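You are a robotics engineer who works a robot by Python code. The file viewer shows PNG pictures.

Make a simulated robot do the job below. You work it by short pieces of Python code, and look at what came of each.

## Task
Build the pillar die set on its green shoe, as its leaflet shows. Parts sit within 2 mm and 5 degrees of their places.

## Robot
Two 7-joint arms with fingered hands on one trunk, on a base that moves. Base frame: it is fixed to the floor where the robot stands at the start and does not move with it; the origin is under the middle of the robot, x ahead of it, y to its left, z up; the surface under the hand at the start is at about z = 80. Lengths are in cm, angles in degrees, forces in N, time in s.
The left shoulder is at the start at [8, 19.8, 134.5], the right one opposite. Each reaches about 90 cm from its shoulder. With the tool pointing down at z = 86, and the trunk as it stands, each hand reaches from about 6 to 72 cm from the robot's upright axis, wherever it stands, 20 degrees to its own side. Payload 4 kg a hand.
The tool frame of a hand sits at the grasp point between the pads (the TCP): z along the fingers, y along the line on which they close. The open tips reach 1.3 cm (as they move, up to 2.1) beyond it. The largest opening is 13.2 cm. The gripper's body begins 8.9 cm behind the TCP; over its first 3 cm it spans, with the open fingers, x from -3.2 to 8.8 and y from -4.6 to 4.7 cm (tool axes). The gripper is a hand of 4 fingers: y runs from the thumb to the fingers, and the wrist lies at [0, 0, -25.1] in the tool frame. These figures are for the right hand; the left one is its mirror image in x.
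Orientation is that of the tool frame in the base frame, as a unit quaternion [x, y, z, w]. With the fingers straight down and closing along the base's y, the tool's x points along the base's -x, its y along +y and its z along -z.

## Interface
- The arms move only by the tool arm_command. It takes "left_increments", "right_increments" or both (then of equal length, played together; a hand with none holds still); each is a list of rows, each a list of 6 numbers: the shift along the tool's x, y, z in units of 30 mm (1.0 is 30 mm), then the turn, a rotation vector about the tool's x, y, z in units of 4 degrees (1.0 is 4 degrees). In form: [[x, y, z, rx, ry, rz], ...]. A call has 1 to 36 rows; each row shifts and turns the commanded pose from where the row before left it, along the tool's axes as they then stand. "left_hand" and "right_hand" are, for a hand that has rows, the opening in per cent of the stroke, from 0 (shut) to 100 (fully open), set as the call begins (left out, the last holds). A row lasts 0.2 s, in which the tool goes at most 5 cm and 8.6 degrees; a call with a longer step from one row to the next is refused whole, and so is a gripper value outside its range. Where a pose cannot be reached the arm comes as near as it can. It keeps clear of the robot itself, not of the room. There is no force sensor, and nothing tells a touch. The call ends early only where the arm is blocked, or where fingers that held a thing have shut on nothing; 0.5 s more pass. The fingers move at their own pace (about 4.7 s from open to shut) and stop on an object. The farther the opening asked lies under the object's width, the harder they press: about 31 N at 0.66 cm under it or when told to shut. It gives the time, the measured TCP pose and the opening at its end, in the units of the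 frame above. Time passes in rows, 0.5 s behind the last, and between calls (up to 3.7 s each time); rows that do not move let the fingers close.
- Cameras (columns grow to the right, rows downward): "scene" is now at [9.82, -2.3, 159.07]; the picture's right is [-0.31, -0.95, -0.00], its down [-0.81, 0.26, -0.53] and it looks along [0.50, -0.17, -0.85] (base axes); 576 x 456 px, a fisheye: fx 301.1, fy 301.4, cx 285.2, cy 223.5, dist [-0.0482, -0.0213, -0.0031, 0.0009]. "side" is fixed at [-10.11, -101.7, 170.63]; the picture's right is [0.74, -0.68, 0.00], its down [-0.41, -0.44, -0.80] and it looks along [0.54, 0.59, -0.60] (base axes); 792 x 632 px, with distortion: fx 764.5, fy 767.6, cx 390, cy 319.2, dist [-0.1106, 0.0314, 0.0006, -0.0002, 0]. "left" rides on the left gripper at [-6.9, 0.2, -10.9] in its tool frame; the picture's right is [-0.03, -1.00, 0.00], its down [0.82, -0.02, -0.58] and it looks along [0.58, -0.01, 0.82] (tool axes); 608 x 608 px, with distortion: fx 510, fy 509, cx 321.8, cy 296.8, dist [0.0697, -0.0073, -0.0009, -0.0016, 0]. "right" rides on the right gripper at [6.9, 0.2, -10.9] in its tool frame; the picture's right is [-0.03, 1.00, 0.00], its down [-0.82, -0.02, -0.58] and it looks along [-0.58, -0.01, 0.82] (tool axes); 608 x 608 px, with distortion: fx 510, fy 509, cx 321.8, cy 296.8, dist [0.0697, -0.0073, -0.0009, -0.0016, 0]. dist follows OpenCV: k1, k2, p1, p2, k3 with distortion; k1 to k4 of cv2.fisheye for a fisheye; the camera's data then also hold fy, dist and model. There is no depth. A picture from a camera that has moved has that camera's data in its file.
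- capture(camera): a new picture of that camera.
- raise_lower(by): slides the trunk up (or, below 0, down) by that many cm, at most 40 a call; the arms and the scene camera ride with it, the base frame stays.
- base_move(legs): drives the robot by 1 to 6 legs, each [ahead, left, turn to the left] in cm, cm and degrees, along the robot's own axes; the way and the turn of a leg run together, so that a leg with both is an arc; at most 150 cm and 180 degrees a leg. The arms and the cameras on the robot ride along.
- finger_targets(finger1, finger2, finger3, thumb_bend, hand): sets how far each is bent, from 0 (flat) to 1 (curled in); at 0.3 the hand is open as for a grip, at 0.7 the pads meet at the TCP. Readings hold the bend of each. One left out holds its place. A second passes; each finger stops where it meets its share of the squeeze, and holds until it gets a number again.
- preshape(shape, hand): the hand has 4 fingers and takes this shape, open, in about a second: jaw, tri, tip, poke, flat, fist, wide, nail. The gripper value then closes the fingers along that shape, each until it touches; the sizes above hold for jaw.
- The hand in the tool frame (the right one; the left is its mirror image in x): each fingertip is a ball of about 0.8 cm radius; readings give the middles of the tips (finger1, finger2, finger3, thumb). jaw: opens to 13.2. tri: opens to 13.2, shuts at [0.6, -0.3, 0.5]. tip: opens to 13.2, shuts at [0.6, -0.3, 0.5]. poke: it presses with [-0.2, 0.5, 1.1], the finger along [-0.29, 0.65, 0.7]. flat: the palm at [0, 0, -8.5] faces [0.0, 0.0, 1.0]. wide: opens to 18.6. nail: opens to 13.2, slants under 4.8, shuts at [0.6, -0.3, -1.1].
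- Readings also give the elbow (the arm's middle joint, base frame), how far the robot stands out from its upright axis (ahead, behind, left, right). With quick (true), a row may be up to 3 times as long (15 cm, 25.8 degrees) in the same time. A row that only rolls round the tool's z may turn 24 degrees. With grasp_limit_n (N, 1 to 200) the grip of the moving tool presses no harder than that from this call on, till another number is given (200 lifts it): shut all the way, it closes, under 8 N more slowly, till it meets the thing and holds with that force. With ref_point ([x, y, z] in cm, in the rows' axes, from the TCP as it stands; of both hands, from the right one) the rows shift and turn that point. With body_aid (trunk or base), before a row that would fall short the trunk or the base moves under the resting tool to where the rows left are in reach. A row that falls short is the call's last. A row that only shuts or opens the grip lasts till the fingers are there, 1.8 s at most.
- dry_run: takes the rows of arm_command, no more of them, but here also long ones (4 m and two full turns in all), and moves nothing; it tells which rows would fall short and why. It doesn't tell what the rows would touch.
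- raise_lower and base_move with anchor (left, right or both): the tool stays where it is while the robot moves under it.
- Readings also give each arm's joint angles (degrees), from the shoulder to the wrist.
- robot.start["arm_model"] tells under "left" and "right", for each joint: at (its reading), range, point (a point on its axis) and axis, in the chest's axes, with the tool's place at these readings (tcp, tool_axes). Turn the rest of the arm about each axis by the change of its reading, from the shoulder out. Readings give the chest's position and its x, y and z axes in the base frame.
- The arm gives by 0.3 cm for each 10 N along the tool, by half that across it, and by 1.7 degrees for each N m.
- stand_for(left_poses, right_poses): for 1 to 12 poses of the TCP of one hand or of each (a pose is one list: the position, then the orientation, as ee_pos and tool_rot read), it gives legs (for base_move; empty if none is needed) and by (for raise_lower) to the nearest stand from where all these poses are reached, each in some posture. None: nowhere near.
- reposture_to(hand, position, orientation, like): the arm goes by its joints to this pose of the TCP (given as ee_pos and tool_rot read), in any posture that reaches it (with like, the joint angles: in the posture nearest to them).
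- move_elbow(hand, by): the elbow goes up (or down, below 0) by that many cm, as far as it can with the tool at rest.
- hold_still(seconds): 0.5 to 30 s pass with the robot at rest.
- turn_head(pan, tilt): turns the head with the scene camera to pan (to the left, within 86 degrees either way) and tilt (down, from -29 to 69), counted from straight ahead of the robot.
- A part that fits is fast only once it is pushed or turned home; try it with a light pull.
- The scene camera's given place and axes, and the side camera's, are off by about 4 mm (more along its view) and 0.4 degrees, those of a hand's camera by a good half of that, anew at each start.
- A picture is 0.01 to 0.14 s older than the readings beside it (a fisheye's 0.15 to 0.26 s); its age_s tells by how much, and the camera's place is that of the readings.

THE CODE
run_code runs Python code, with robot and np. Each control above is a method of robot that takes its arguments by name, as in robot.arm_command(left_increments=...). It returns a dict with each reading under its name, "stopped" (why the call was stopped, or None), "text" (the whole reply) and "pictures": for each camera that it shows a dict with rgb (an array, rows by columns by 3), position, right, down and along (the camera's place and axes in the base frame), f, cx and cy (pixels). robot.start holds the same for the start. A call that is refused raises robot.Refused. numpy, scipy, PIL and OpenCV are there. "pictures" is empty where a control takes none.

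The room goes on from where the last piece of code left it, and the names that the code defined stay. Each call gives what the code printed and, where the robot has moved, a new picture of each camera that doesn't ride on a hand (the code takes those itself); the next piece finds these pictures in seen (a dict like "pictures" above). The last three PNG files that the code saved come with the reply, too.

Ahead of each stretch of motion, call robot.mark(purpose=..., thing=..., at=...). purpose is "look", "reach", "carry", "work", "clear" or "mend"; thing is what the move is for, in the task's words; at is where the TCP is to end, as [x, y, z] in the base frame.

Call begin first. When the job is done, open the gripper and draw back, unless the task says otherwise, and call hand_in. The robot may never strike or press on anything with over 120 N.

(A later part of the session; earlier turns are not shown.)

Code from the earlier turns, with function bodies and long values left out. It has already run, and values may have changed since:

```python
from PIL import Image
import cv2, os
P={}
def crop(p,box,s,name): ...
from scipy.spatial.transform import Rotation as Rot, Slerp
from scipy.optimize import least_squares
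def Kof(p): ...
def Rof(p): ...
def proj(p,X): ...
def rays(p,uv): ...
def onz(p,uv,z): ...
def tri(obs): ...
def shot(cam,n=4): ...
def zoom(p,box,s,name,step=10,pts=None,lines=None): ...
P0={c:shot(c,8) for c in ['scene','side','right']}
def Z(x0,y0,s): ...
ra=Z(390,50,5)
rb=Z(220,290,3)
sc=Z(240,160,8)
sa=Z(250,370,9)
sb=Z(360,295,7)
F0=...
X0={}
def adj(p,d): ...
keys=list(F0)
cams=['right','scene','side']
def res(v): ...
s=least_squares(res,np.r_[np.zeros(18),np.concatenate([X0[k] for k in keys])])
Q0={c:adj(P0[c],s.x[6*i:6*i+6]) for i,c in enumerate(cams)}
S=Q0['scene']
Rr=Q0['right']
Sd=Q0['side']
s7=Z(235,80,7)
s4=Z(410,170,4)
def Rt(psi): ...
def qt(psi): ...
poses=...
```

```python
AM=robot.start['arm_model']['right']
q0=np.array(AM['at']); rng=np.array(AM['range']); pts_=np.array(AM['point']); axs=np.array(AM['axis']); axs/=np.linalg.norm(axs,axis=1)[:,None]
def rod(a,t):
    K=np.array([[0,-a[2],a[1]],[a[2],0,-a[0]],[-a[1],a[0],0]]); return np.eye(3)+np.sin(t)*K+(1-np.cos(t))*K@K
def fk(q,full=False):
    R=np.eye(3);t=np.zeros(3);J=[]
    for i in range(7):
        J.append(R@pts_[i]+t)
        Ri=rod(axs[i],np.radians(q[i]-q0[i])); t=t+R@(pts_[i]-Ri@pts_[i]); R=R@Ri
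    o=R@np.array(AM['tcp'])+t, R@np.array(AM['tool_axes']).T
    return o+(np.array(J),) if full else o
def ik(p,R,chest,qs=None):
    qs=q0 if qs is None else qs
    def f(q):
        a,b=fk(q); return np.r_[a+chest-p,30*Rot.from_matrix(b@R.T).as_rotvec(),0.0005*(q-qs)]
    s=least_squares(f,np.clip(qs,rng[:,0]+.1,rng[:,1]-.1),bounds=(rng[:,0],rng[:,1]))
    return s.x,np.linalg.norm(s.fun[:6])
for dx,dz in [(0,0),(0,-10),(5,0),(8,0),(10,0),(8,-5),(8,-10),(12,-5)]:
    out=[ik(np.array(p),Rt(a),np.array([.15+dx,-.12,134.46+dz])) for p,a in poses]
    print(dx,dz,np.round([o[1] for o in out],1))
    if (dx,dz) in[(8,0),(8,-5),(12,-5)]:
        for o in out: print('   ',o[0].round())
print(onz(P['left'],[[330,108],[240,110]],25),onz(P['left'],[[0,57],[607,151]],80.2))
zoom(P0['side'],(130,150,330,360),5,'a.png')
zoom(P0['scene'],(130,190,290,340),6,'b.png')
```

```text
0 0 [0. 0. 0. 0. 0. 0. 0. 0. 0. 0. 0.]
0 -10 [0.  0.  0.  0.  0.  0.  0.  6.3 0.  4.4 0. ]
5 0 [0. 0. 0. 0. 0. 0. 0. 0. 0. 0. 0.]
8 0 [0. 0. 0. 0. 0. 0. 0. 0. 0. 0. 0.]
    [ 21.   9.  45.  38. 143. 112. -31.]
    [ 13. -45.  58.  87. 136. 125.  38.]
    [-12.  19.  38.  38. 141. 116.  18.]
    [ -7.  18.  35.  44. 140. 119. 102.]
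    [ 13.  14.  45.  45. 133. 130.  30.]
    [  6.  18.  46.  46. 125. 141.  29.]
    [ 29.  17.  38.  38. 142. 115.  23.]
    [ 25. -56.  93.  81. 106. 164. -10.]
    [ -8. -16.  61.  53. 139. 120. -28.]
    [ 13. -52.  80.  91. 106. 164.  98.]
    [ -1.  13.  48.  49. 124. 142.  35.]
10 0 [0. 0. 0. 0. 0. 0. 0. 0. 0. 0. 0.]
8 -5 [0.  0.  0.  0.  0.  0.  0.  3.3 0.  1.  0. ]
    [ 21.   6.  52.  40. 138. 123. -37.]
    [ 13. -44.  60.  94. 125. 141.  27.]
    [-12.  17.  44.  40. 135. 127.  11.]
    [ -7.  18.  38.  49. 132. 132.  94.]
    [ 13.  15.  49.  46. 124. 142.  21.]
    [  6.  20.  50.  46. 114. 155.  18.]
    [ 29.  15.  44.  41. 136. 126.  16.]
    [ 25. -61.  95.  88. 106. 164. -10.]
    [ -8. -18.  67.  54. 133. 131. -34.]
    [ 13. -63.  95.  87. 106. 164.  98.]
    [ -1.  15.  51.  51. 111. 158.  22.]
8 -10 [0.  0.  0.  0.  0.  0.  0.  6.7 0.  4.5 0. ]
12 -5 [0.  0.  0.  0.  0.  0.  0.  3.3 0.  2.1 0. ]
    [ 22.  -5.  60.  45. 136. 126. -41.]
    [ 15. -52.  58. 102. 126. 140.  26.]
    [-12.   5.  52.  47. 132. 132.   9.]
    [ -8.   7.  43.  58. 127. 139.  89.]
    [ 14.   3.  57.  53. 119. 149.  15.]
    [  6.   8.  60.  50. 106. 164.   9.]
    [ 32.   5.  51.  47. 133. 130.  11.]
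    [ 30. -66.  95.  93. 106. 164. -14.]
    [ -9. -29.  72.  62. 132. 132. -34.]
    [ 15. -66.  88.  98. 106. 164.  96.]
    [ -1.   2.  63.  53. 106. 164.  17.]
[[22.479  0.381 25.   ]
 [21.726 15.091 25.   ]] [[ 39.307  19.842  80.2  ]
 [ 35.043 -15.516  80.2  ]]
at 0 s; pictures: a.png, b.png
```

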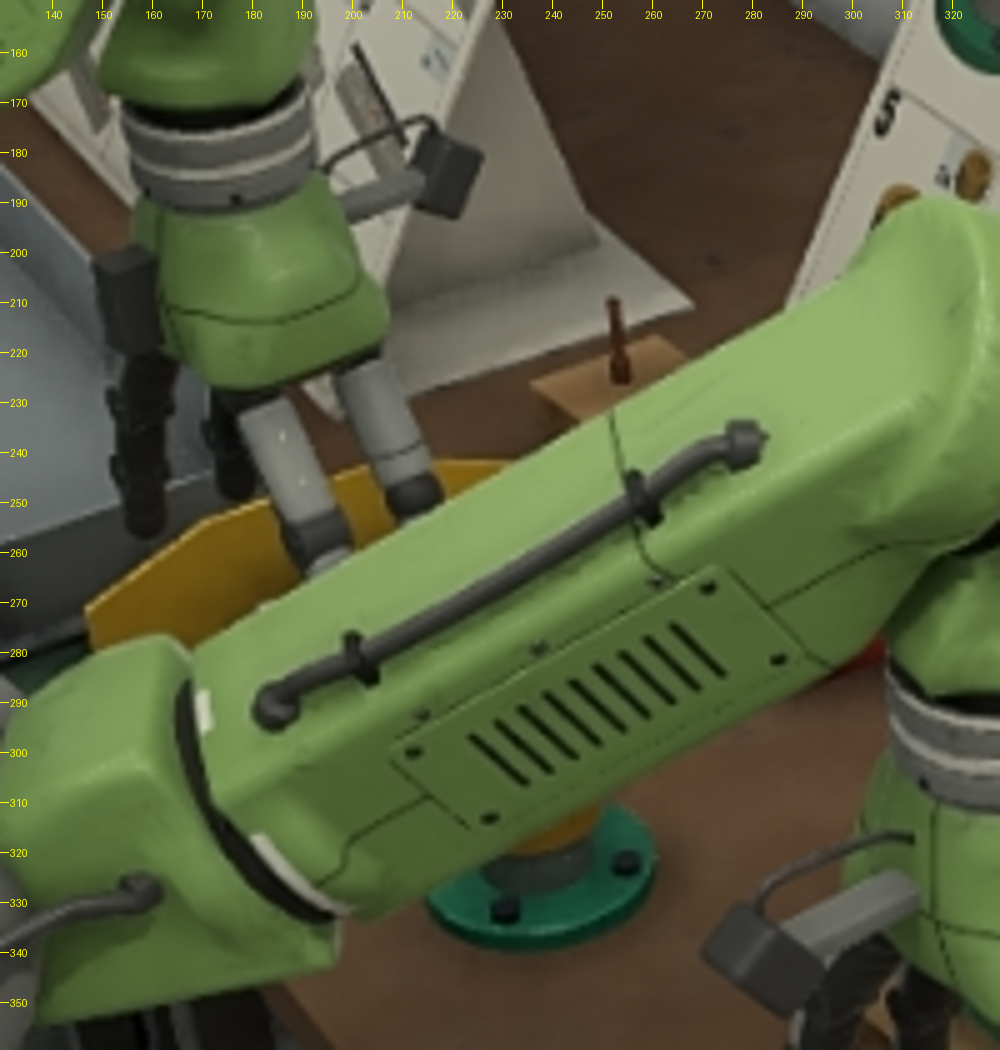

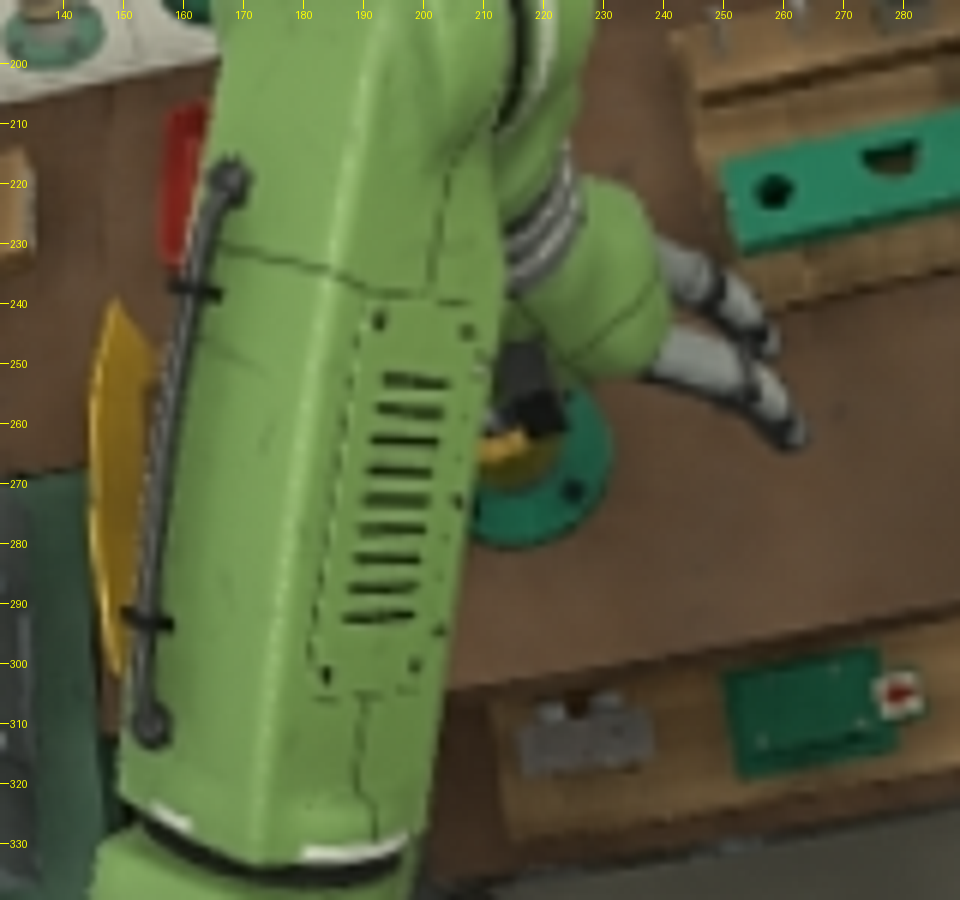

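```python
def inc(p0,R0,p1,R1):
    return list(R0.T@(np.array(p1)-p0)/3)+list(np.degrees(Rot.from_matrix(R0.T@R1).as_rotvec())/4)
pc=np.array(robot.start['right_ee_pos']); Rc=Rot.from_quat(robot.start['right_tool_rot']).as_matrix()
for p,a in poses:
    r=robot.dry_run(right_increments=[inc(pc,Rc,p,Rt(a))]); print(p,a,r['text'].replace('\n',' | '))
    print('    ',ik(np.array(p),Rt(a),np.array([.15,-.12,134.46]))[0].round())
print(tri([(S,np.array([149,303.])),(Sd,np.array([146.5,271.5]))]))
```

```text
[61.7, -37, 83.2] 64 every row is in reach | right fingertips at the last pose, as now bent (base frame): [[54.0, -35.3, 82.7], [55.6, -32.1, 82.7], [68.9, -38.6, 82.7], [67.3, -41.9, 82.7]]
     [ 18.  38.  19.  26. 149. 101. -23.]
[41.6, -25.5, 84] -5 every row is in reach | right fingertips at the last pose, as now bent (base frame): [[40.2, -17.9, 83.5], [43.8, -18.2, 83.5], [42.5, -33.0, 83.5], [38.9, -32.6, 83.5]]
     [ 10. -28.  57.  72. 135. 126.  41.]
[67, -9.4, 86] 45 every row is in reach | right fingertips at the last pose, as now bent (base frame): [[60.3, -5.4, 85.5], [62.9, -2.9, 85.5], [73.3, -13.4, 85.5], [70.8, -15.9, 85.5]]
     [-10.  58.   0.  21. 151.  96.  26.]
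[67, -13.5, 86] -45 every row is in reach | right fingertips at the last pose, as now bent (base frame): [[70.8, -7.0, 85.5], [73.3, -9.5, 85.4], [62.8, -20.0, 85.5], [60.3, -17.4, 85.5]]
     [ -6.  53.   5.  25. 149. 100. 110.]
[65.5, -31, 91] 0 every row is in reach | right fingertips at the last pose, as now bent (base frame): [[63.5, -23.6, 90.5], [67.1, -23.6, 90.5], [67.1, -38.4, 90.5], [63.5, -38.4, 90.5]]
     [ 11.  42.  22.  30. 142. 114.  41.]
[67.5, -25, 96] 0 every row is in reach | right fingertips at the last pose, as now bent (base frame): [[65.5, -17.6, 95.5], [69.1, -17.6, 95.5], [69.1, -32.4, 95.5], [65.5, -32.4, 95.5]]
     [  5.  46.  23.  30. 138. 122.  43.]
[60.8, -45, 85] 0 every row is in reach | right fingertips at the last pose, as now bent (base frame): [[58.8, -37.6, 84.5], [62.4, -37.6, 84.5], [62.3, -52.4, 84.5], [58.7, -52.4, 84.5]]
     [ 26.  48.  10.  24. 149.  99.  34.]
[41, -31.7, 100] 0 every row is in reach | right fingertips at the last pose, as now bent (base frame): [[39.0, -24.2, 99.5], [42.6, -24.2, 99.5], [42.6, -39.0, 99.5], [39.0, -39.0, 99.5]]
     [ 20. -34.  89.  63. 106. 164.  -4.]
[56, -14, 84] 85 every row is in reach | right fingertips at the last pose, as now bent (base frame): [[48.3, -15.1, 83.5], [48.6, -11.5, 83.5], [63.3, -12.8, 83.5], [63.0, -16.4, 83.5]]
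     [ -7.   7.  47.  40. 142. 115. -26.]
[41.6, -25.5, 97] -95 every row is in reach | right fingertips at the last pose, as now bent (base frame): [[48.9, -24.3, 96.5], [48.6, -27.9, 96.5], [33.9, -26.6, 96.5], [34.2, -23.0, 96.5]]
     [ 10. -32.  77.  73. 106. 164. 101.]
[66, -19, 95] 0 every row is in reach | right fingertips at the last pose, as now bent (base frame): [[64.0, -11.6, 94.5], [67.6, -11.6, 94.5], [67.6, -26.4, 94.5], [64.0, -26.4, 94.5]]
     [ -1.  39.  28.  34. 136. 125.  47.]
(array([40.56 , 26.353, 86.678]), [1.53, 2.1])
at 0 s; pictures: scene, side
```

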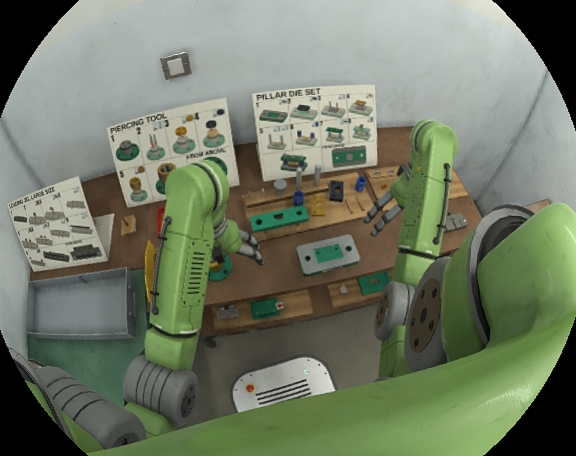

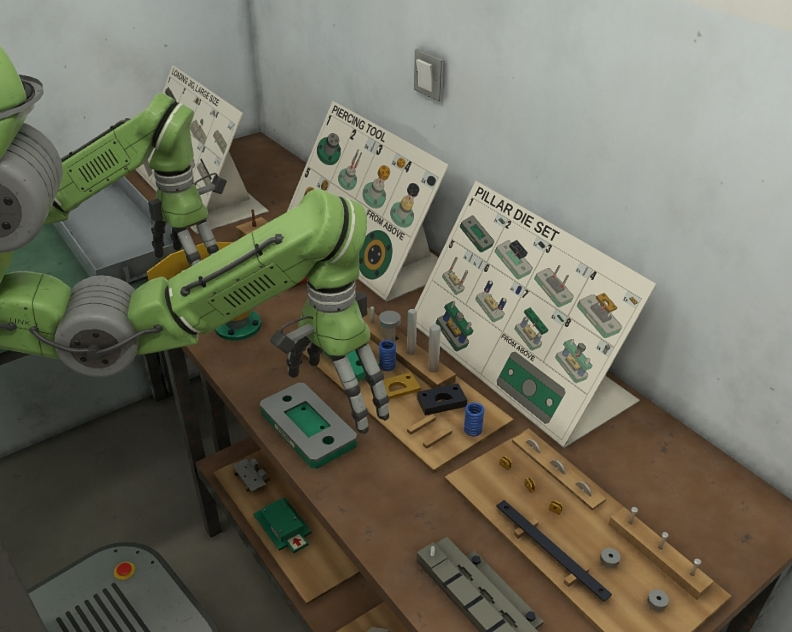

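```python
for i in range(3):
    r=robot.dry_run(right_increments=[[0,0,0,0,0,0]]); print(r)
for row in ([0,0,5,0,0,0],[-10,0,3,0,0,0],[0,8,3,0,0,0]):
    r=robot.dry_run(right_increments=[row]); print(r['text'])
print([m for m in dir(robot) if not m.startswith('_')])
```

```text
{'stopped': None, 'text': 'every row is in reach\nright fingertips at the last pose, as now bent (base frame): [[35.4, -32.1, 100.3], [39.0, -32.1, 100.3], [39.0, -46.9, 100.3], [35.4, -46.9, 100.3]]', 'every row is in reach': '', 'right fingertips at the last pose, as now bent (base frame)': [[35.4, -32.1, 100.3], [39.0, -32.1, 100.3], [39.0, -46.9, 100.3], [35.4, -46.9, 100.3]], 'pictures': {}}
{'stopped': None, 'text': 'every row is in reach\nright fingertips at the last pose, as now bent (base frame): [[35.4, -32.1, 100.3], [39.0, -32.1, 100.3], [39.0, -46.9, 100.3], [35.4, -46.9, 100.3]]', 'every row is in reach': '', 'right fingertips at the last pose, as now bent (base frame)': [[35.4, -32.1, 100.3], [39.0, -32.1, 100.3], [39.0, -46.9, 100.3], [35.4, -46.9, 100.3]], 'pictures': {}}
{'stopped': None, 'text': 'every row is in reach\nright fingertips at the last pose, as now bent (base frame): [[35.4, -32.1, 100.3], [39.0, -32.1, 100.3], [39.0, -46.9, 100.3], [35.4, -46.9, 100.3]]', 'every row is in reach': '', 'right fingertips at the last pose, as now bent (base frame)': [[35.4, -32.1, 100.3], [39.0, -32.1, 100.3], [39.0, -46.9, 100.3], [35.4, -46.9, 100.3]], 'pictures': {}}
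every row is in reach
right fingertips at the last pose, as now bent (base frame): [[35.4, -32.1, 85.3], [39.0, -32.1, 85.3], [39.0, -46.9, 85.3], [35.4, -46.9, 85.3]]
every row is in reach
right fingertips at the last pose, as now bent (base frame): [[65.4, -32.1, 91.3], [69.0, -32.1, 91.3], [69.0, -46.9, 91.3], [65.4, -46.9, 91.3]]
right hand would fall short: row 1 (row 1: the arm would meet the robot's body; short by 15.1 cm and 0.0 degrees; another posture of the arm reaches the last pose; with body_aid the robot looks for a place from which the rows are in reach)
right fingertips at the last pose, as now bent (base frame): [[35.4, -8.1, 91.3], [39.0, -8.1, 91.3], [39.0, -22.9, 91.3], [35.4, -22.9, 91.3]]
['Refused', 'start']
at 0 s; pictures: scene, side
```

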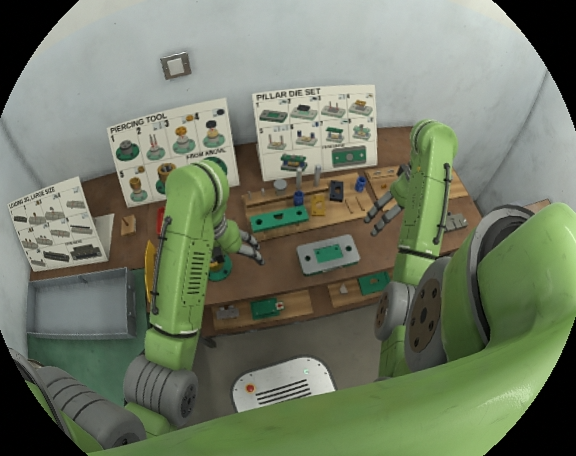

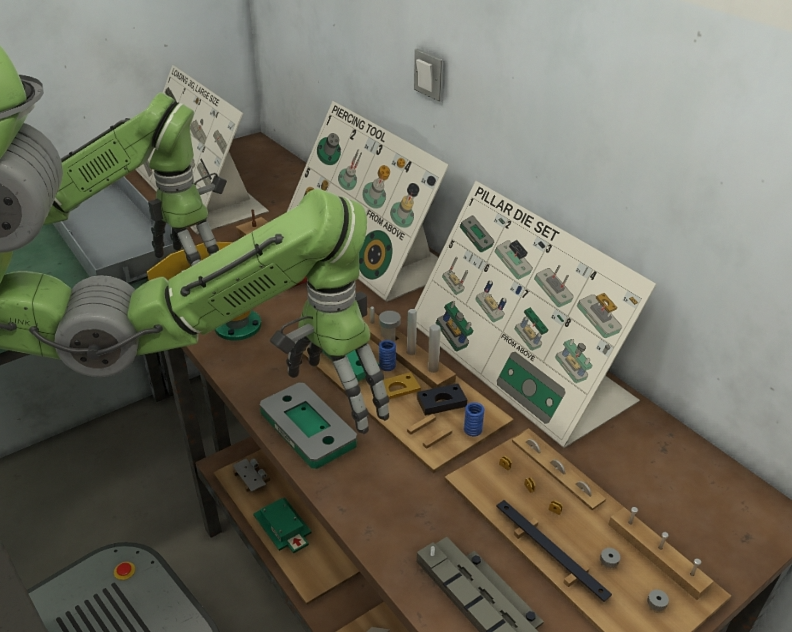

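```python
pc=np.array([37.2,-39.5,100.8]); Rc=Rt(0)
def dry(wps):
    p,R=pc.copy(),Rc.copy(); rows=[]
    for q,a in wps:
        R1=Rt(a) if np.isscalar(a) else a
        rows.append(inc(p,R,q,R1)); p=np.array(q,float);R=R1
    return robot.dry_run(right_increments=rows)['text'].split('\n')[0]
for a in (0,-45,-95,45,85):
    print(a,dry([([65,-25,99],a),([42.1,-19.3,99],a),([42.1,-19.3,85],a)]))
print(dry([([37.2,-25.5,100.8],0)]))
print(dry([([37.2,-20.5,100.8],0)]))
print(dry([([37.2,-15.5,100.8],0)]))
print(dry([([56.8,-15.7,97],-95),([56.8,-15.7,84],-95),([56.8,-15.7,97],-95),([50,-21,97],-5),([41.6,-25.5,97],85),([41.6,-25.5,88],85)]))
print(dry([([56.8,-15.7,97],85),([56.8,-15.7,84],85),([56.8,-15.7,97],85),([50,-21,97],-5),([41.6,-25.5,97],-95),([41.6,-25.5,88],-95)]))
```

```text
0 every row is in reach
-45 every row is in reach
-95 every row is in reach
45 every row is in reach
85 every row is in reach
right hand would fall short: row 1 (row 1: the arm would meet the robot's body; short by 9.5 cm and 0.0 degrees; no clear posture reaches the last pose from here; it does with the base 0.0 cm ahead and 10.0 to the left; it does with the tool turned by [-15.0, 0.0, 0.0] degrees about the base axes; with body_aid the robot looks for a place from which the rows are in reach)
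right hand would fall short: row 1 (row 1: the arm would meet the robot's body; short by 14.6 cm and 0.0 degrees; the last pose is in reach with the trunk moved by 5.0 cm; with body_aid the robot looks for a place from which the rows are in reach)
right hand would fall short: row 1 (row 1: the arm would meet the robot's body; short by 19.5 cm and 0.0 degrees; the last pose is in reach with the trunk moved by 5.0 cm; with body_aid the robot looks for a place from which the rows are in reach)
every row is in reach
every row is in reach
at 0 s; pictures: scene, side
```

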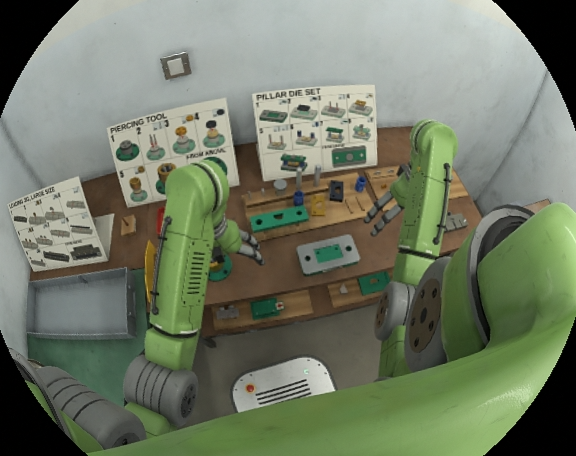

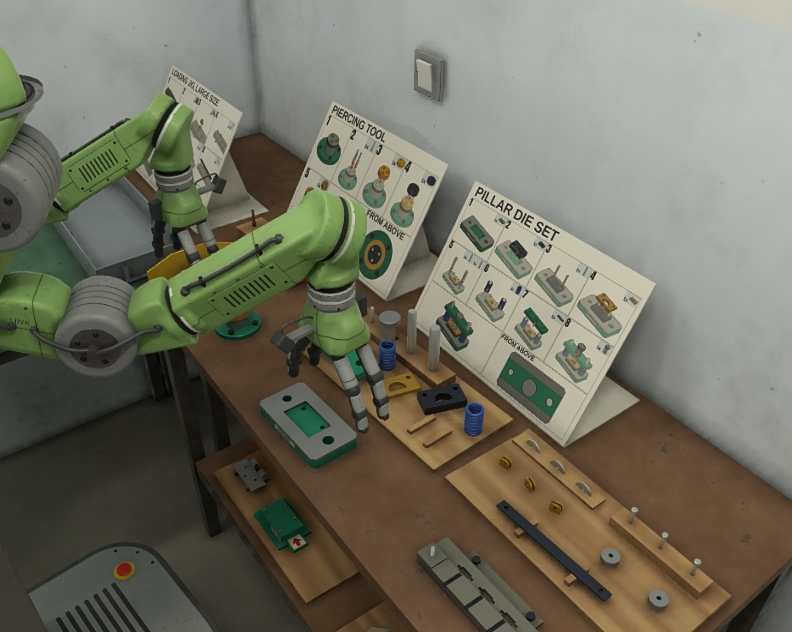

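```python
from scipy.ndimage import gaussian_filter1d
LOG=[]; V={}
def asR(a): return Rt(a) if np.isscalar(a) else np.array(a)
def plan(wps,v=3.0,w=7.0,blend=1.5,ease=True):
    Ps=[pc.copy()]+[np.array(q,float) for q,a in wps]; Rs=[Rc.copy()]+[asR(a) for q,a in wps]
    L=[max(np.linalg.norm(Ps[i+1]-Ps[i])/v,np.degrees(Rot.from_matrix(Rs[i].T@Rs[i+1]).magnitude())/w,1e-4) for i in range(len(wps))]
    T=np.r_[0,np.cumsum(L)]; tt=np.linspace(0,T[-1],1001)
    PP=np.c_[[np.interp(tt,T,np.array(Ps)[:,k]) for k in range(3)]].T
    if blend and len(wps)>1:
        sg=min(blend/v/(tt[1]-tt[0]),240); ext=np.r_[2*PP[0]-PP[:0:-1],PP,2*PP[-1]-PP[-2::-1]]
        PP=gaussian_filter1d(ext,sg,axis=0)[1000:2001]
    sl=Slerp(T,Rot.from_matrix(Rs))
    n=int(np.ceil(T[-1]-1e-6+(1.4 if ease and T[-1]>1.5 else 0))); n=max(n,1)
    wts=np.ones(n)
    if ease and n>=4: wts[0]=wts[-1]=0.45; wts[1]=wts[-2]=0.85
    elif ease and n==3: wts[0]=wts[-1]=0.6
    ts=np.clip(np.cumsum(wts)/wts.sum()*T[-1],0,T[-1])
    out=[(np.array([np.interp(t,tt,PP[:,k]) for k in range(3)]),sl(t).as_matrix()) for t in ts]
    out[-1]=(Ps[-1],Rs[-1]); return out
def yaw(R): return np.degrees(np.arctan2(-R[1,0],-R[0,0]))
def show(r):
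    global last,pm,Rm
    last=r; pm=np.array(r['right_ee_pos']); Rm=Rot.from_quat(r['right_tool_rot']).as_matrix()
    print('t',r['time_s'],'stopped',r['stopped'],'cmd',pc,round(yaw(Rc),2),'meas',pm,'d',pm-pc,'drot',np.degrees(Rot.from_matrix(Rm@Rc.T).as_rotvec()),'gap',r['right_finger_gap'],'bend',r['right_bend'])
    print('   tips',r['right_fingertips'],'q',r['right_joint angles'],'chest',r['chest position'])
    LOG.append((pc.copy(),Rc.copy(),{k:v for k,v in r.items() if k!='pictures'}))
def play(path,hand=None,wait=0,check=True,**kw):
    global pc,Rc
    p,R=pc.copy(),Rc.copy(); rows=[]
    for q,R1 in path: rows.append([float(x) for x in inc(p,R,q,R1)]); p,R=q,R1
    rows+=[[0.]*6]*wait
    assert len(rows)<=36,len(rows)
    if check and path:
        t=robot.dry_run(right_increments=rows)['text']
        if not t.startswith('every row'): raise Exception(t)
    if hand is not None: kw['right_hand']=float(hand)
    r=robot.arm_command(right_increments=rows,**kw); pc,Rc=p.copy(),R.copy(); show(r)
    if r['stopped']: print(r['text'])
    return r
def go(wps,hand=None,v=3.0,w=7.0,blend=1.5,wait=0,ease=True,**kw): return play(plan(wps,v,w,blend,ease),hand,wait,**kw)
def snap(name,n=4,cam='right'):
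    p=shot(cam,n); p['pc']=pc.copy();p['Rc']=Rc.copy();p['pm']=pm.copy();p['Rm']=Rm.copy();p['tips']=np.array(last['right_fingertips']); V[name]=p
    if cam=='right': print(name,'cam in cmd tool',Rc.T@(p['position']-pc),'in meas tool',Rm.T@(p['position']-pm),'rot',np.degrees(Rot.from_matrix(Rc.T@Rof(p)@RCT.T).as_rotvec()))
    Image.fromarray(p['rgb']).resize((int(p['rgb'].shape[1]*1.5),int(p['rgb'].shape[0]*1.5)),Image.BICUBIC).save(name+'.png'); return p
RCT=Rt(0).T@Rof(P0['right'])
show(robot.start); V['v0']=P0['right']; V['v0'].update(pc=pc.copy(),Rc=Rc.copy(),pm=pm,Rm=Rm,tips=np.array(last['right_fingertips']))
robot.mark(purpose='reach',thing='black die',at=[61.7,-36.95,83.6])
r=go([([50,-38.2,99],35)],hand=74)
print(r['pictures'].keys())
snap('v1');
```

```text
t 0.0 stopped None cmd [ 37.2 -39.5 100.8] -0.0 meas [ 37.43 -39.55 100.78] d [ 0.23 -0.05 -0.02] drot [ 0.    -0.115  0.115] gap 13.21 bend [0.3, 0.3, 0.3, 0.3]
   tips [[1.77, 7.38, 0.53], [-1.79, 7.43, 0.41], [-1.83, -7.41, 0.54], [1.8, -7.41, 0.5]] q [34.1, -34.6, 92.3, 60.4, 105.9, 163.9, -18.2] chest [0.15, -0.12, 134.46]
t 2.6 stopped None cmd [ 50.  -38.2  99. ] 35.0 meas [ 49.89 -38.27  99.04] d [-0.11 -0.07  0.04] drot [0.109 0.034 0.057] gap 9.32 bend [0.41, 0.41, 0.41, 0.42]
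   tips [[1.81, 5.6, 0.5], [-1.81, 5.58, 0.58], [-1.76, -5.6, 0.52], [1.84, -5.67, 0.45]] q [23.7, -4.0, 76.2, 39.7, 121.4, 146.1, -27.4] chest [0.34, -0.16, 134.58]
dict_keys([])
v1 cam in cmd tool [  6.917   0.216 -10.92 ] in meas tool [  6.78    0.238 -10.884] rot [ 0.141 -0.079 -0.016]
at 3 s; pictures: scene, side, v1.png
```

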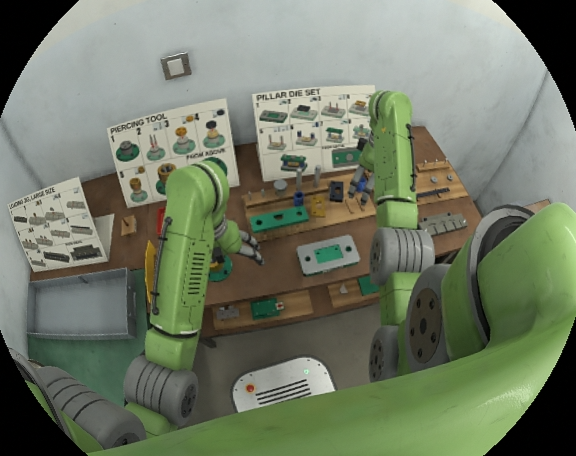

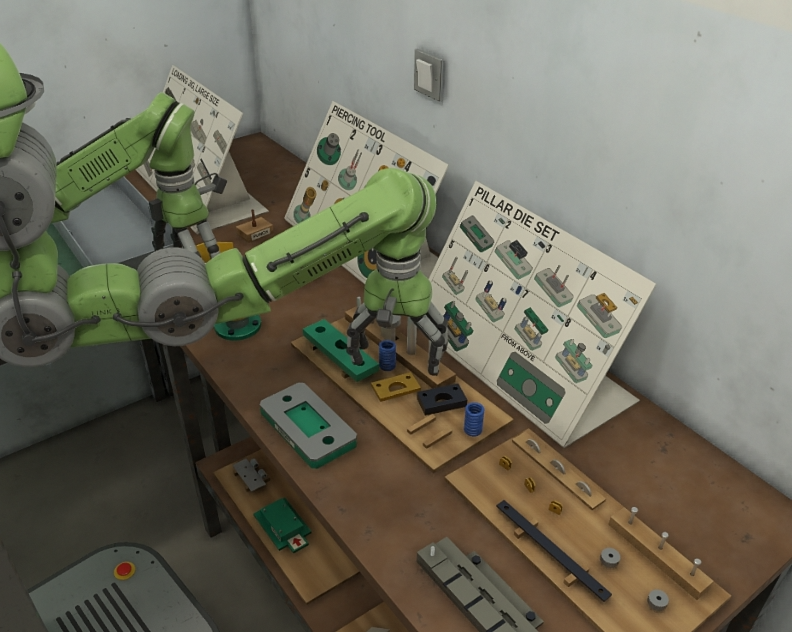

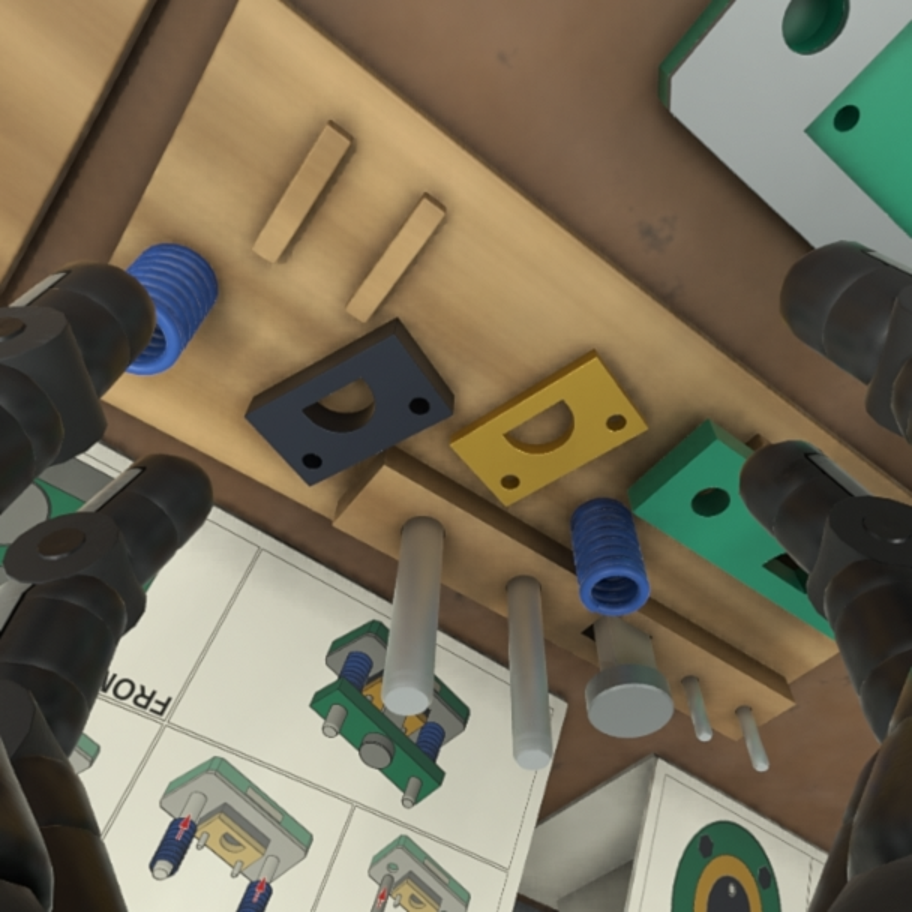

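```python
V['s1']=shot('side',8)
r=go([([61.7,-36.95,91],64.3)])
snap('v2');
```

```text
t 4.5 stopped None cmd [ 61.7  -36.95  91.  ] 64.3 meas [ 61.69 -36.89  91.09] d [-0.01  0.06  0.09] drot [0.255 0.025 0.124] gap 9.32 bend [0.41, 0.41, 0.41, 0.42]
   tips [[1.81, 5.6, 0.5], [-1.81, 5.58, 0.58], [-1.76, -5.6, 0.52], [1.84, -5.67, 0.45]] q [17.9, 30.3, 37.5, 27.5, 141.0, 117.0, -31.5] chest [0.4, -0.08, 134.57]
v2 cam in cmd tool [  7.014   0.253 -10.86 ] in meas tool [  7.022   0.259 -10.796] rot [-0.022 -0.217 -0.083]
at 4 s; pictures: scene, side, v2.png
```

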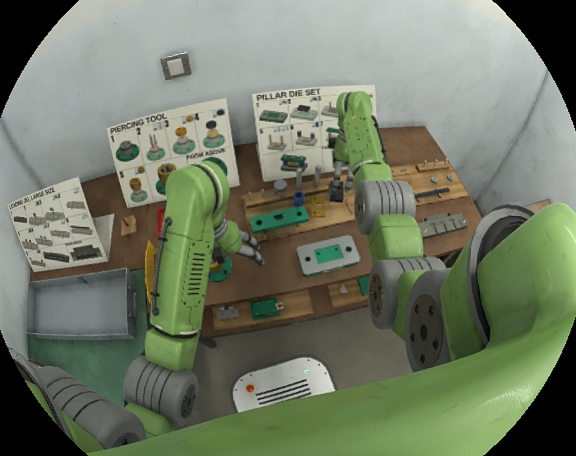

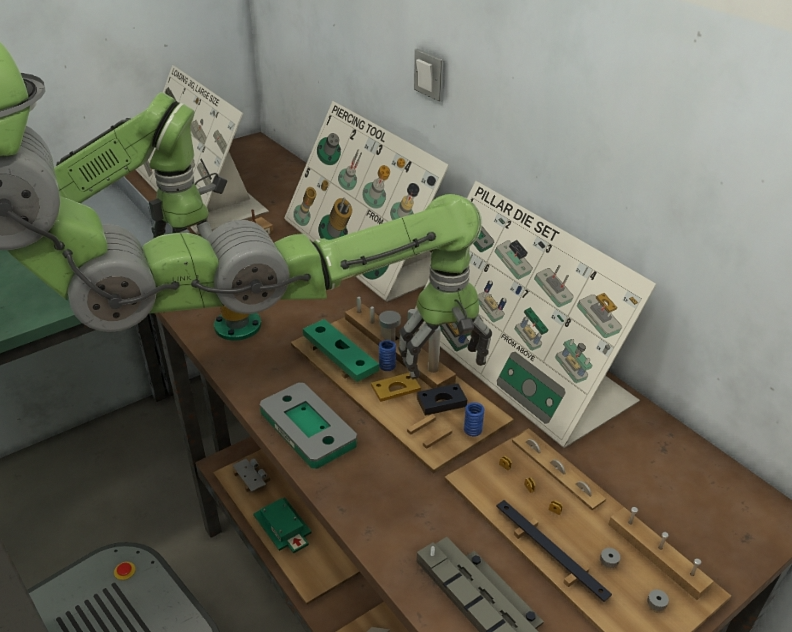

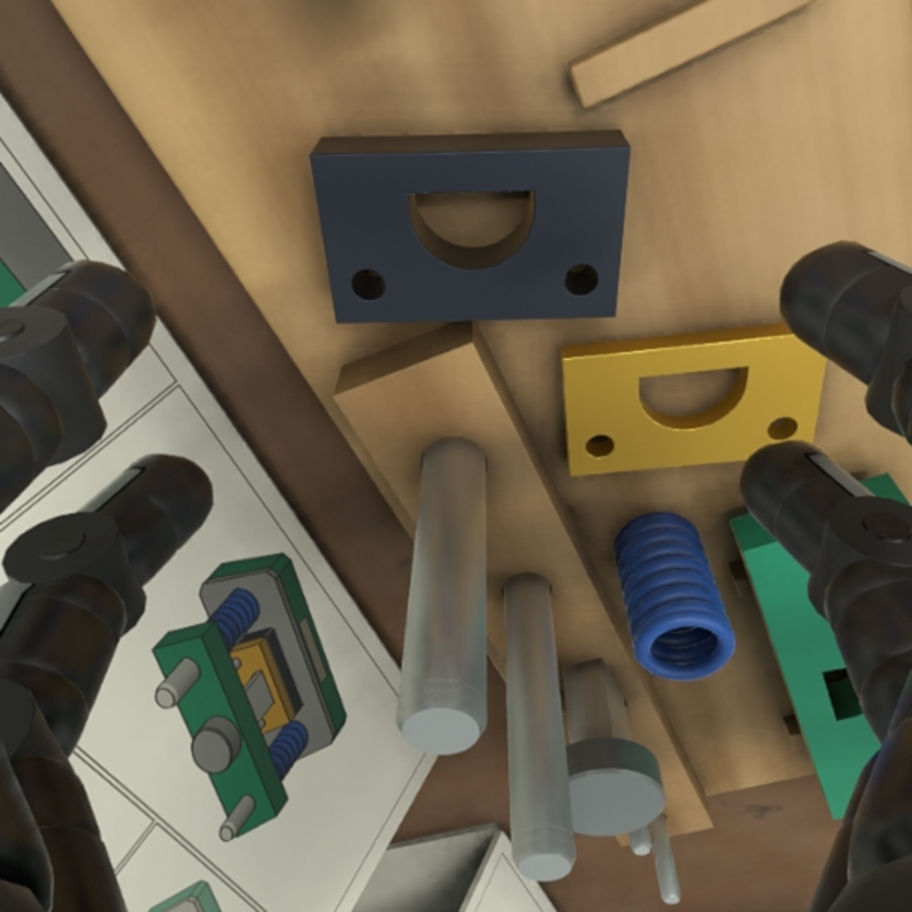

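```python
from scipy.ndimage import map_coordinates
def seg(a,b,n=14,m=0.07):
    a=np.array(a,float);b=np.array(b,float);t=np.linspace(m,1-m,n)[:,None]; return a+(b-a)*t,np.tile((b-a)/np.linalg.norm(b-a),(n,1))
def arc(c,r,a0=0,a1=360,n=20):
    t=np.radians(a0+(a1-a0)*(np.arange(n)+.5)/n); return np.array(c,float)+r*np.c_[np.cos(t),np.sin(t),0*t],np.c_[-np.sin(t),np.cos(t),0*t]
def rect(f,nm,w,l,z,m=.07,n=14):
    f[nm+'N']=seg([-w/2,-l/2,z],[-w/2,l/2,z],n,m);f[nm+'F']=seg([w/2,-l/2,z],[w/2,l/2,z],n,m)
    f[nm+'R']=seg([-w/2,-l/2,z],[w/2,-l/2,z],n,m);f[nm+'L']=seg([-w/2,l/2,z],[w/2,l/2,z],n,m)
def box(f,w,l,t,c,m=.07,n=14):
    rect(f,'t',w,l,0,m,n); rect(f,'b',w,l,-t,m,n)
    f['_hid']=[k for k,ok in dict(bN=c[0]<-w/2-2,bF=c[0]>w/2+2,bR=c[1]<-l/2-2,bL=c[1]>l/2+2).items() if not ok]
def Dh(f,r,fl,u=0):
    a=np.degrees(np.arccos(np.clip(-fl/r,-1,1))); f['Da']=arc([u,0,0],r,-a+6,a-6); h=np.sqrt(max(r*r-fl*fl,.01)); f['Df']=seg([u-fl,-h,0],[u-fl,h,0],10,.12)
def m_shoe(D,c):
    f={}; box(f,D['sW'],D['sL'],D['sT'],c,.14,20); rect(f,'p',D['pw'],D['pl'],0)
    f['hR']=arc([0,-D['hs'],0],D['rR']);f['hL']=arc([0,D['hs'],0],D['rL'])
    f['dR']=arc([D['du'],-D['dv'],-D['pd']],D['rds'],n=14);f['dL']=arc([D['du'],D['dv'],-D['pd']],D['rds'],n=14); return f
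def m_pl(k):
    def m(D,c):
        f={}; box(f,D[k+'w'],D[k+'l'],D[k+'t'],c)
        f['dR']=arc([D['du'],-D['dv'],0],D[k+'rd'],n=14);f['dL']=arc([D['du'],D['dv'],0],D[k+'rd'],n=14); Dh(f,D[k+'Dr'],D[k+'Df'],D['Du']); return f
    return m
def m_top(D,c):
    f={}; box(f,D['tw'],D['tl'],D['tt'],c,n=20); f['hR']=arc([0,-D['hs'],0],D['trR']);f['hL']=arc([0,D['hs'],0],D['trL']); Dh(f,D['tDr'],D['tDf'],D['Du']); return f
def sil(f,nm,r,z0,z1,c,n=16):
    a=np.arctan2(c[1],c[0]); b=np.arccos(min(r/np.hypot(c[0],c[1]),1))
    for k,s_ in(('A',1),('B',-1)):
        x,y=r*np.cos(a+s_*b),r*np.sin(a+s_*b); f[nm+k]=seg([x,y,z0],[x,y,z1],n,0.0)
    return np.degrees(a),np.degrees(b)
MOD={'shoe':m_shoe,'die':m_pl('d'),'yel':m_pl('y'),'top':m_top}
D=dict(sW=9.4,sL=17.2,sT=2.4,pw=4.5,pl=7.6,pd=.47,hs=6.2,rR=.92,rL=.8,du=1.15,dv=2.79,rds=.4,dw=4.42,dl=7.45,dt=1.6,drd=.4,dDr=1.6,dDf=.8,yw=4.42,yl=7.45,yt=.75,yrd=.42,yDr=1.6,yDf=.8,Du=-.4,tw=5,tl=17.1,tt=1.9,trR=.95,trL=.8,tDr=1.6,tDf=.8)
AX=['x','y','z','a','rx','ry']
OBJ={}
def addobj(n,mod,x,y,z,a=0,rx=0,ry=0,tool=False):
    OBJ[n]=(mod,tool)
    for k,v in zip(AX,(x,y,z,a,rx,ry)): D[n+'.'+k]=float(v)
def six(n): return np.array([D.get(n+'.%d'%i,0.) for i in range(6)])
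CT0=np.array([6.9,0.2,-10.9])
def HE():
    h=six('he'); return CT0+h[:3],cv2.Rodrigues(np.radians(h[3:]))[0]@RCT
def toolpose(vn):
    p=V[vn]; vn=p.get('with',vn); p=V[vn]; d=six(vn); return p['pc']+d[:3],cv2.Rodrigues(np.radians(d[3:]))[0]@p['Rc']
def cam(vn):
    p=V[vn]
    if p['rgb'].shape[1]==792: return adj(p,six('side'))
    if p['rgb'].shape[1]==576: return adj(p,six(vn))
    t,R=toolpose(vn); ct,cR=HE(); q=dict(p); q['position']=t+R@ct; q['right'],q['down'],q['along']=(R@cR).T; return q
def opose(n,vn=None):
    t=np.array([D[n+'.x'],D[n+'.y'],D[n+'.z']]); R=cv2.Rodrigues(np.radians([D[n+'.rx'],D[n+'.ry'],0]))[0]@cv2.Rodrigues(np.radians([0,0,D[n+'.a']]))[0]
    if OBJ[n][1] and vn:
        tt,RR=toolpose(vn); RR=RR@Rt(0).T; return tt+RR@t,RR@R
    return t,R
def feats(n,vn,q=None):
    q=q or cam(vn); t,R=opose(n,vn); f=MOD[OBJ[n][0]](D,R.T@(q['position']-t)); hid=f.pop('_hid',[])
    return {k:(a@R.T+t,b@R.T) for k,(a,b) in f.items()},hid
OBS={}
def edges(vn,n,rad=4,only=None,skip=(),thr=4,mask=None):
    q=cam(vn); f,hid=feats(n,vn,q); img=V[vn]['rgb'].astype(float); H,W=img.shape[:2]; out=[]
    mask=V[vn].get('mask') if mask is None else mask
    for k,(X,T) in f.items():
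        if k in skip or (only is None and k in hid) or (only is not None and k not in only): continue
        uv=proj(q,X); t=proj(q,X+.01*T)-uv; t/=np.linalg.norm(t,axis=1)[:,None]; nr=np.c_[-t[:,1],t[:,0]]
        ss=np.arange(-rad-2,rad+2.01,.25); pts=uv[:,None]+nr[:,None]*ss[None,:,None]
        pr=np.mean([np.stack([map_coordinates(img[...,c],[(pts+o*t[:,None])[...,1],(pts+o*t[:,None])[...,0]],order=1,mode='nearest') for c in range(3)],-1) for o in(-.8,0,.8)],0)
        g=np.linalg.norm(gaussian_filter1d(pr,2.5,axis=1,order=1),axis=2)*4
        I=[];U=[]
        for i in range(len(X)):
            if not(3<uv[i,0]<W-4 and 3<uv[i,1]<H-4): continue
            if mask is not None and mask[int(round(uv[i,1])),int(round(uv[i,0]))]: continue
            gi=g[i]; js=[j for j in range(8,len(ss)-8) if gi[j]>=gi[j-1] and gi[j]>gi[j+1] and gi[j]>thr]
            if not js: continue
            j=max(js,key=lambda j:gi[j]**.5*np.exp(-.5*(ss[j]/(rad*.7))**2)); o=.5*(gi[j-1]-gi[j+1])/(gi[j-1]-2*gi[j]+gi[j+1])
            I.append(i);U.append(uv[i]+nr[i]*(ss[j]+.25*o))
        if I: out.append((k,np.array(I),np.array(U),nr[I]))
    OBS[(vn,n)]=out
def eres(pairs):
    r=[];C={}
    for vn,n in pairs:
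        o=OBS[(vn,n)]
        if not o: continue
        if vn not in C: C[vn]=cam(vn)
        f,_=feats(n,vn,C[vn]); X=np.concatenate([f[k][0][I] for k,I,U,N in o])
        r.append(((proj(C[vn],X)-np.concatenate([x[2] for x in o]))*np.concatenate([x[3] for x in o])).sum(1))
    return np.concatenate(r)
PRI={}
def pri6(n,a,b):
    for i in range(6): D.setdefault(n+'.%d'%i,0.); PRI[n+'.%d'%i]=(0,a if i<3 else b)
    return [n+'.%d'%i for i in range(6)]
def ok(n,ax='x y z a'): return [n+'.'+k for k in ax.split()]
def fit(pairs,free,sig=.5,extra=None,verbose=True):
    def f(x):
        D.update(zip(free,x)); r=eres(pairs)/sig; r=np.sign(r)*np.sqrt(np.log1p(r*r))
        return np.r_[r,[(D[k]-PRI[k][0])/PRI[k][1] if k in PRI else (D[k]-a)/20 for k,a in zip(free,x0)],extra() if extra else []]
    x0=np.array([D[k] for k in free])
    def jac(x):
        f0=f(x); return np.array([(f(x+1e-4*e)-f0)/1e-4 for e in np.eye(len(x))]).T
    s=least_squares(f,x0,jac,max_nfev=25,ftol=1e-5); f(s.x); sd=np.sqrt(np.diag(np.linalg.inv(s.jac.T@s.jac)))
    if verbose:
        print('  '.join('%s %.3f(%.3f)'%(k,D[k],e) for k,e in zip(free,sd)))
        print({a+':'+b:(round(float(np.median(abs(eres([(a,b)])))),2),len(eres([(a,b)]))) for a,b in pairs if OBS[(a,b)]})
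def over(vn,ns,box_=None,s=1.8,name='a.png',model=True):
    q=cam(vn);L=[];pts=[]
    for n in ns:
        f,h=feats(n,vn,q)
        if model: L+=[proj(q,X) for k,(X,T) in f.items() if k not in h]
        for o in OBS.get((vn,n),[]): pts+=list(o[2])
    zoom(q,box_ or (0,0,q['rgb'].shape[1],q['rgb'].shape[0]),s,name,20 if s>2.5 else 50,pts,L)
addobj('shoe','shoe',41.62,-25.53,82.62,-4.8); addobj('die','die',61.71,-36.95,82.97,64.3); addobj('yel','yel',58.4,-29.02,82.15,68); addobj('top','top',56.76,-15.66,83.9,176.3)
V['s0']=P0['side'];V['c0']=P0['scene']
pri6('he',.2,.25);pri6('side',.35,.35);pri6('c0',.35,.35)
for v in('v0','v1','v2'): pri6(v,.06,.12)
over('v1',['shoe','die','yel','top']);over('v2',['die','yel','top'],name='b.png');over('s1',['shoe','die','yel','top'],(250,290,500,480),4.5,name='c.png')
```

```text
at 4 s; pictures: a.png, b.png, c.png
```

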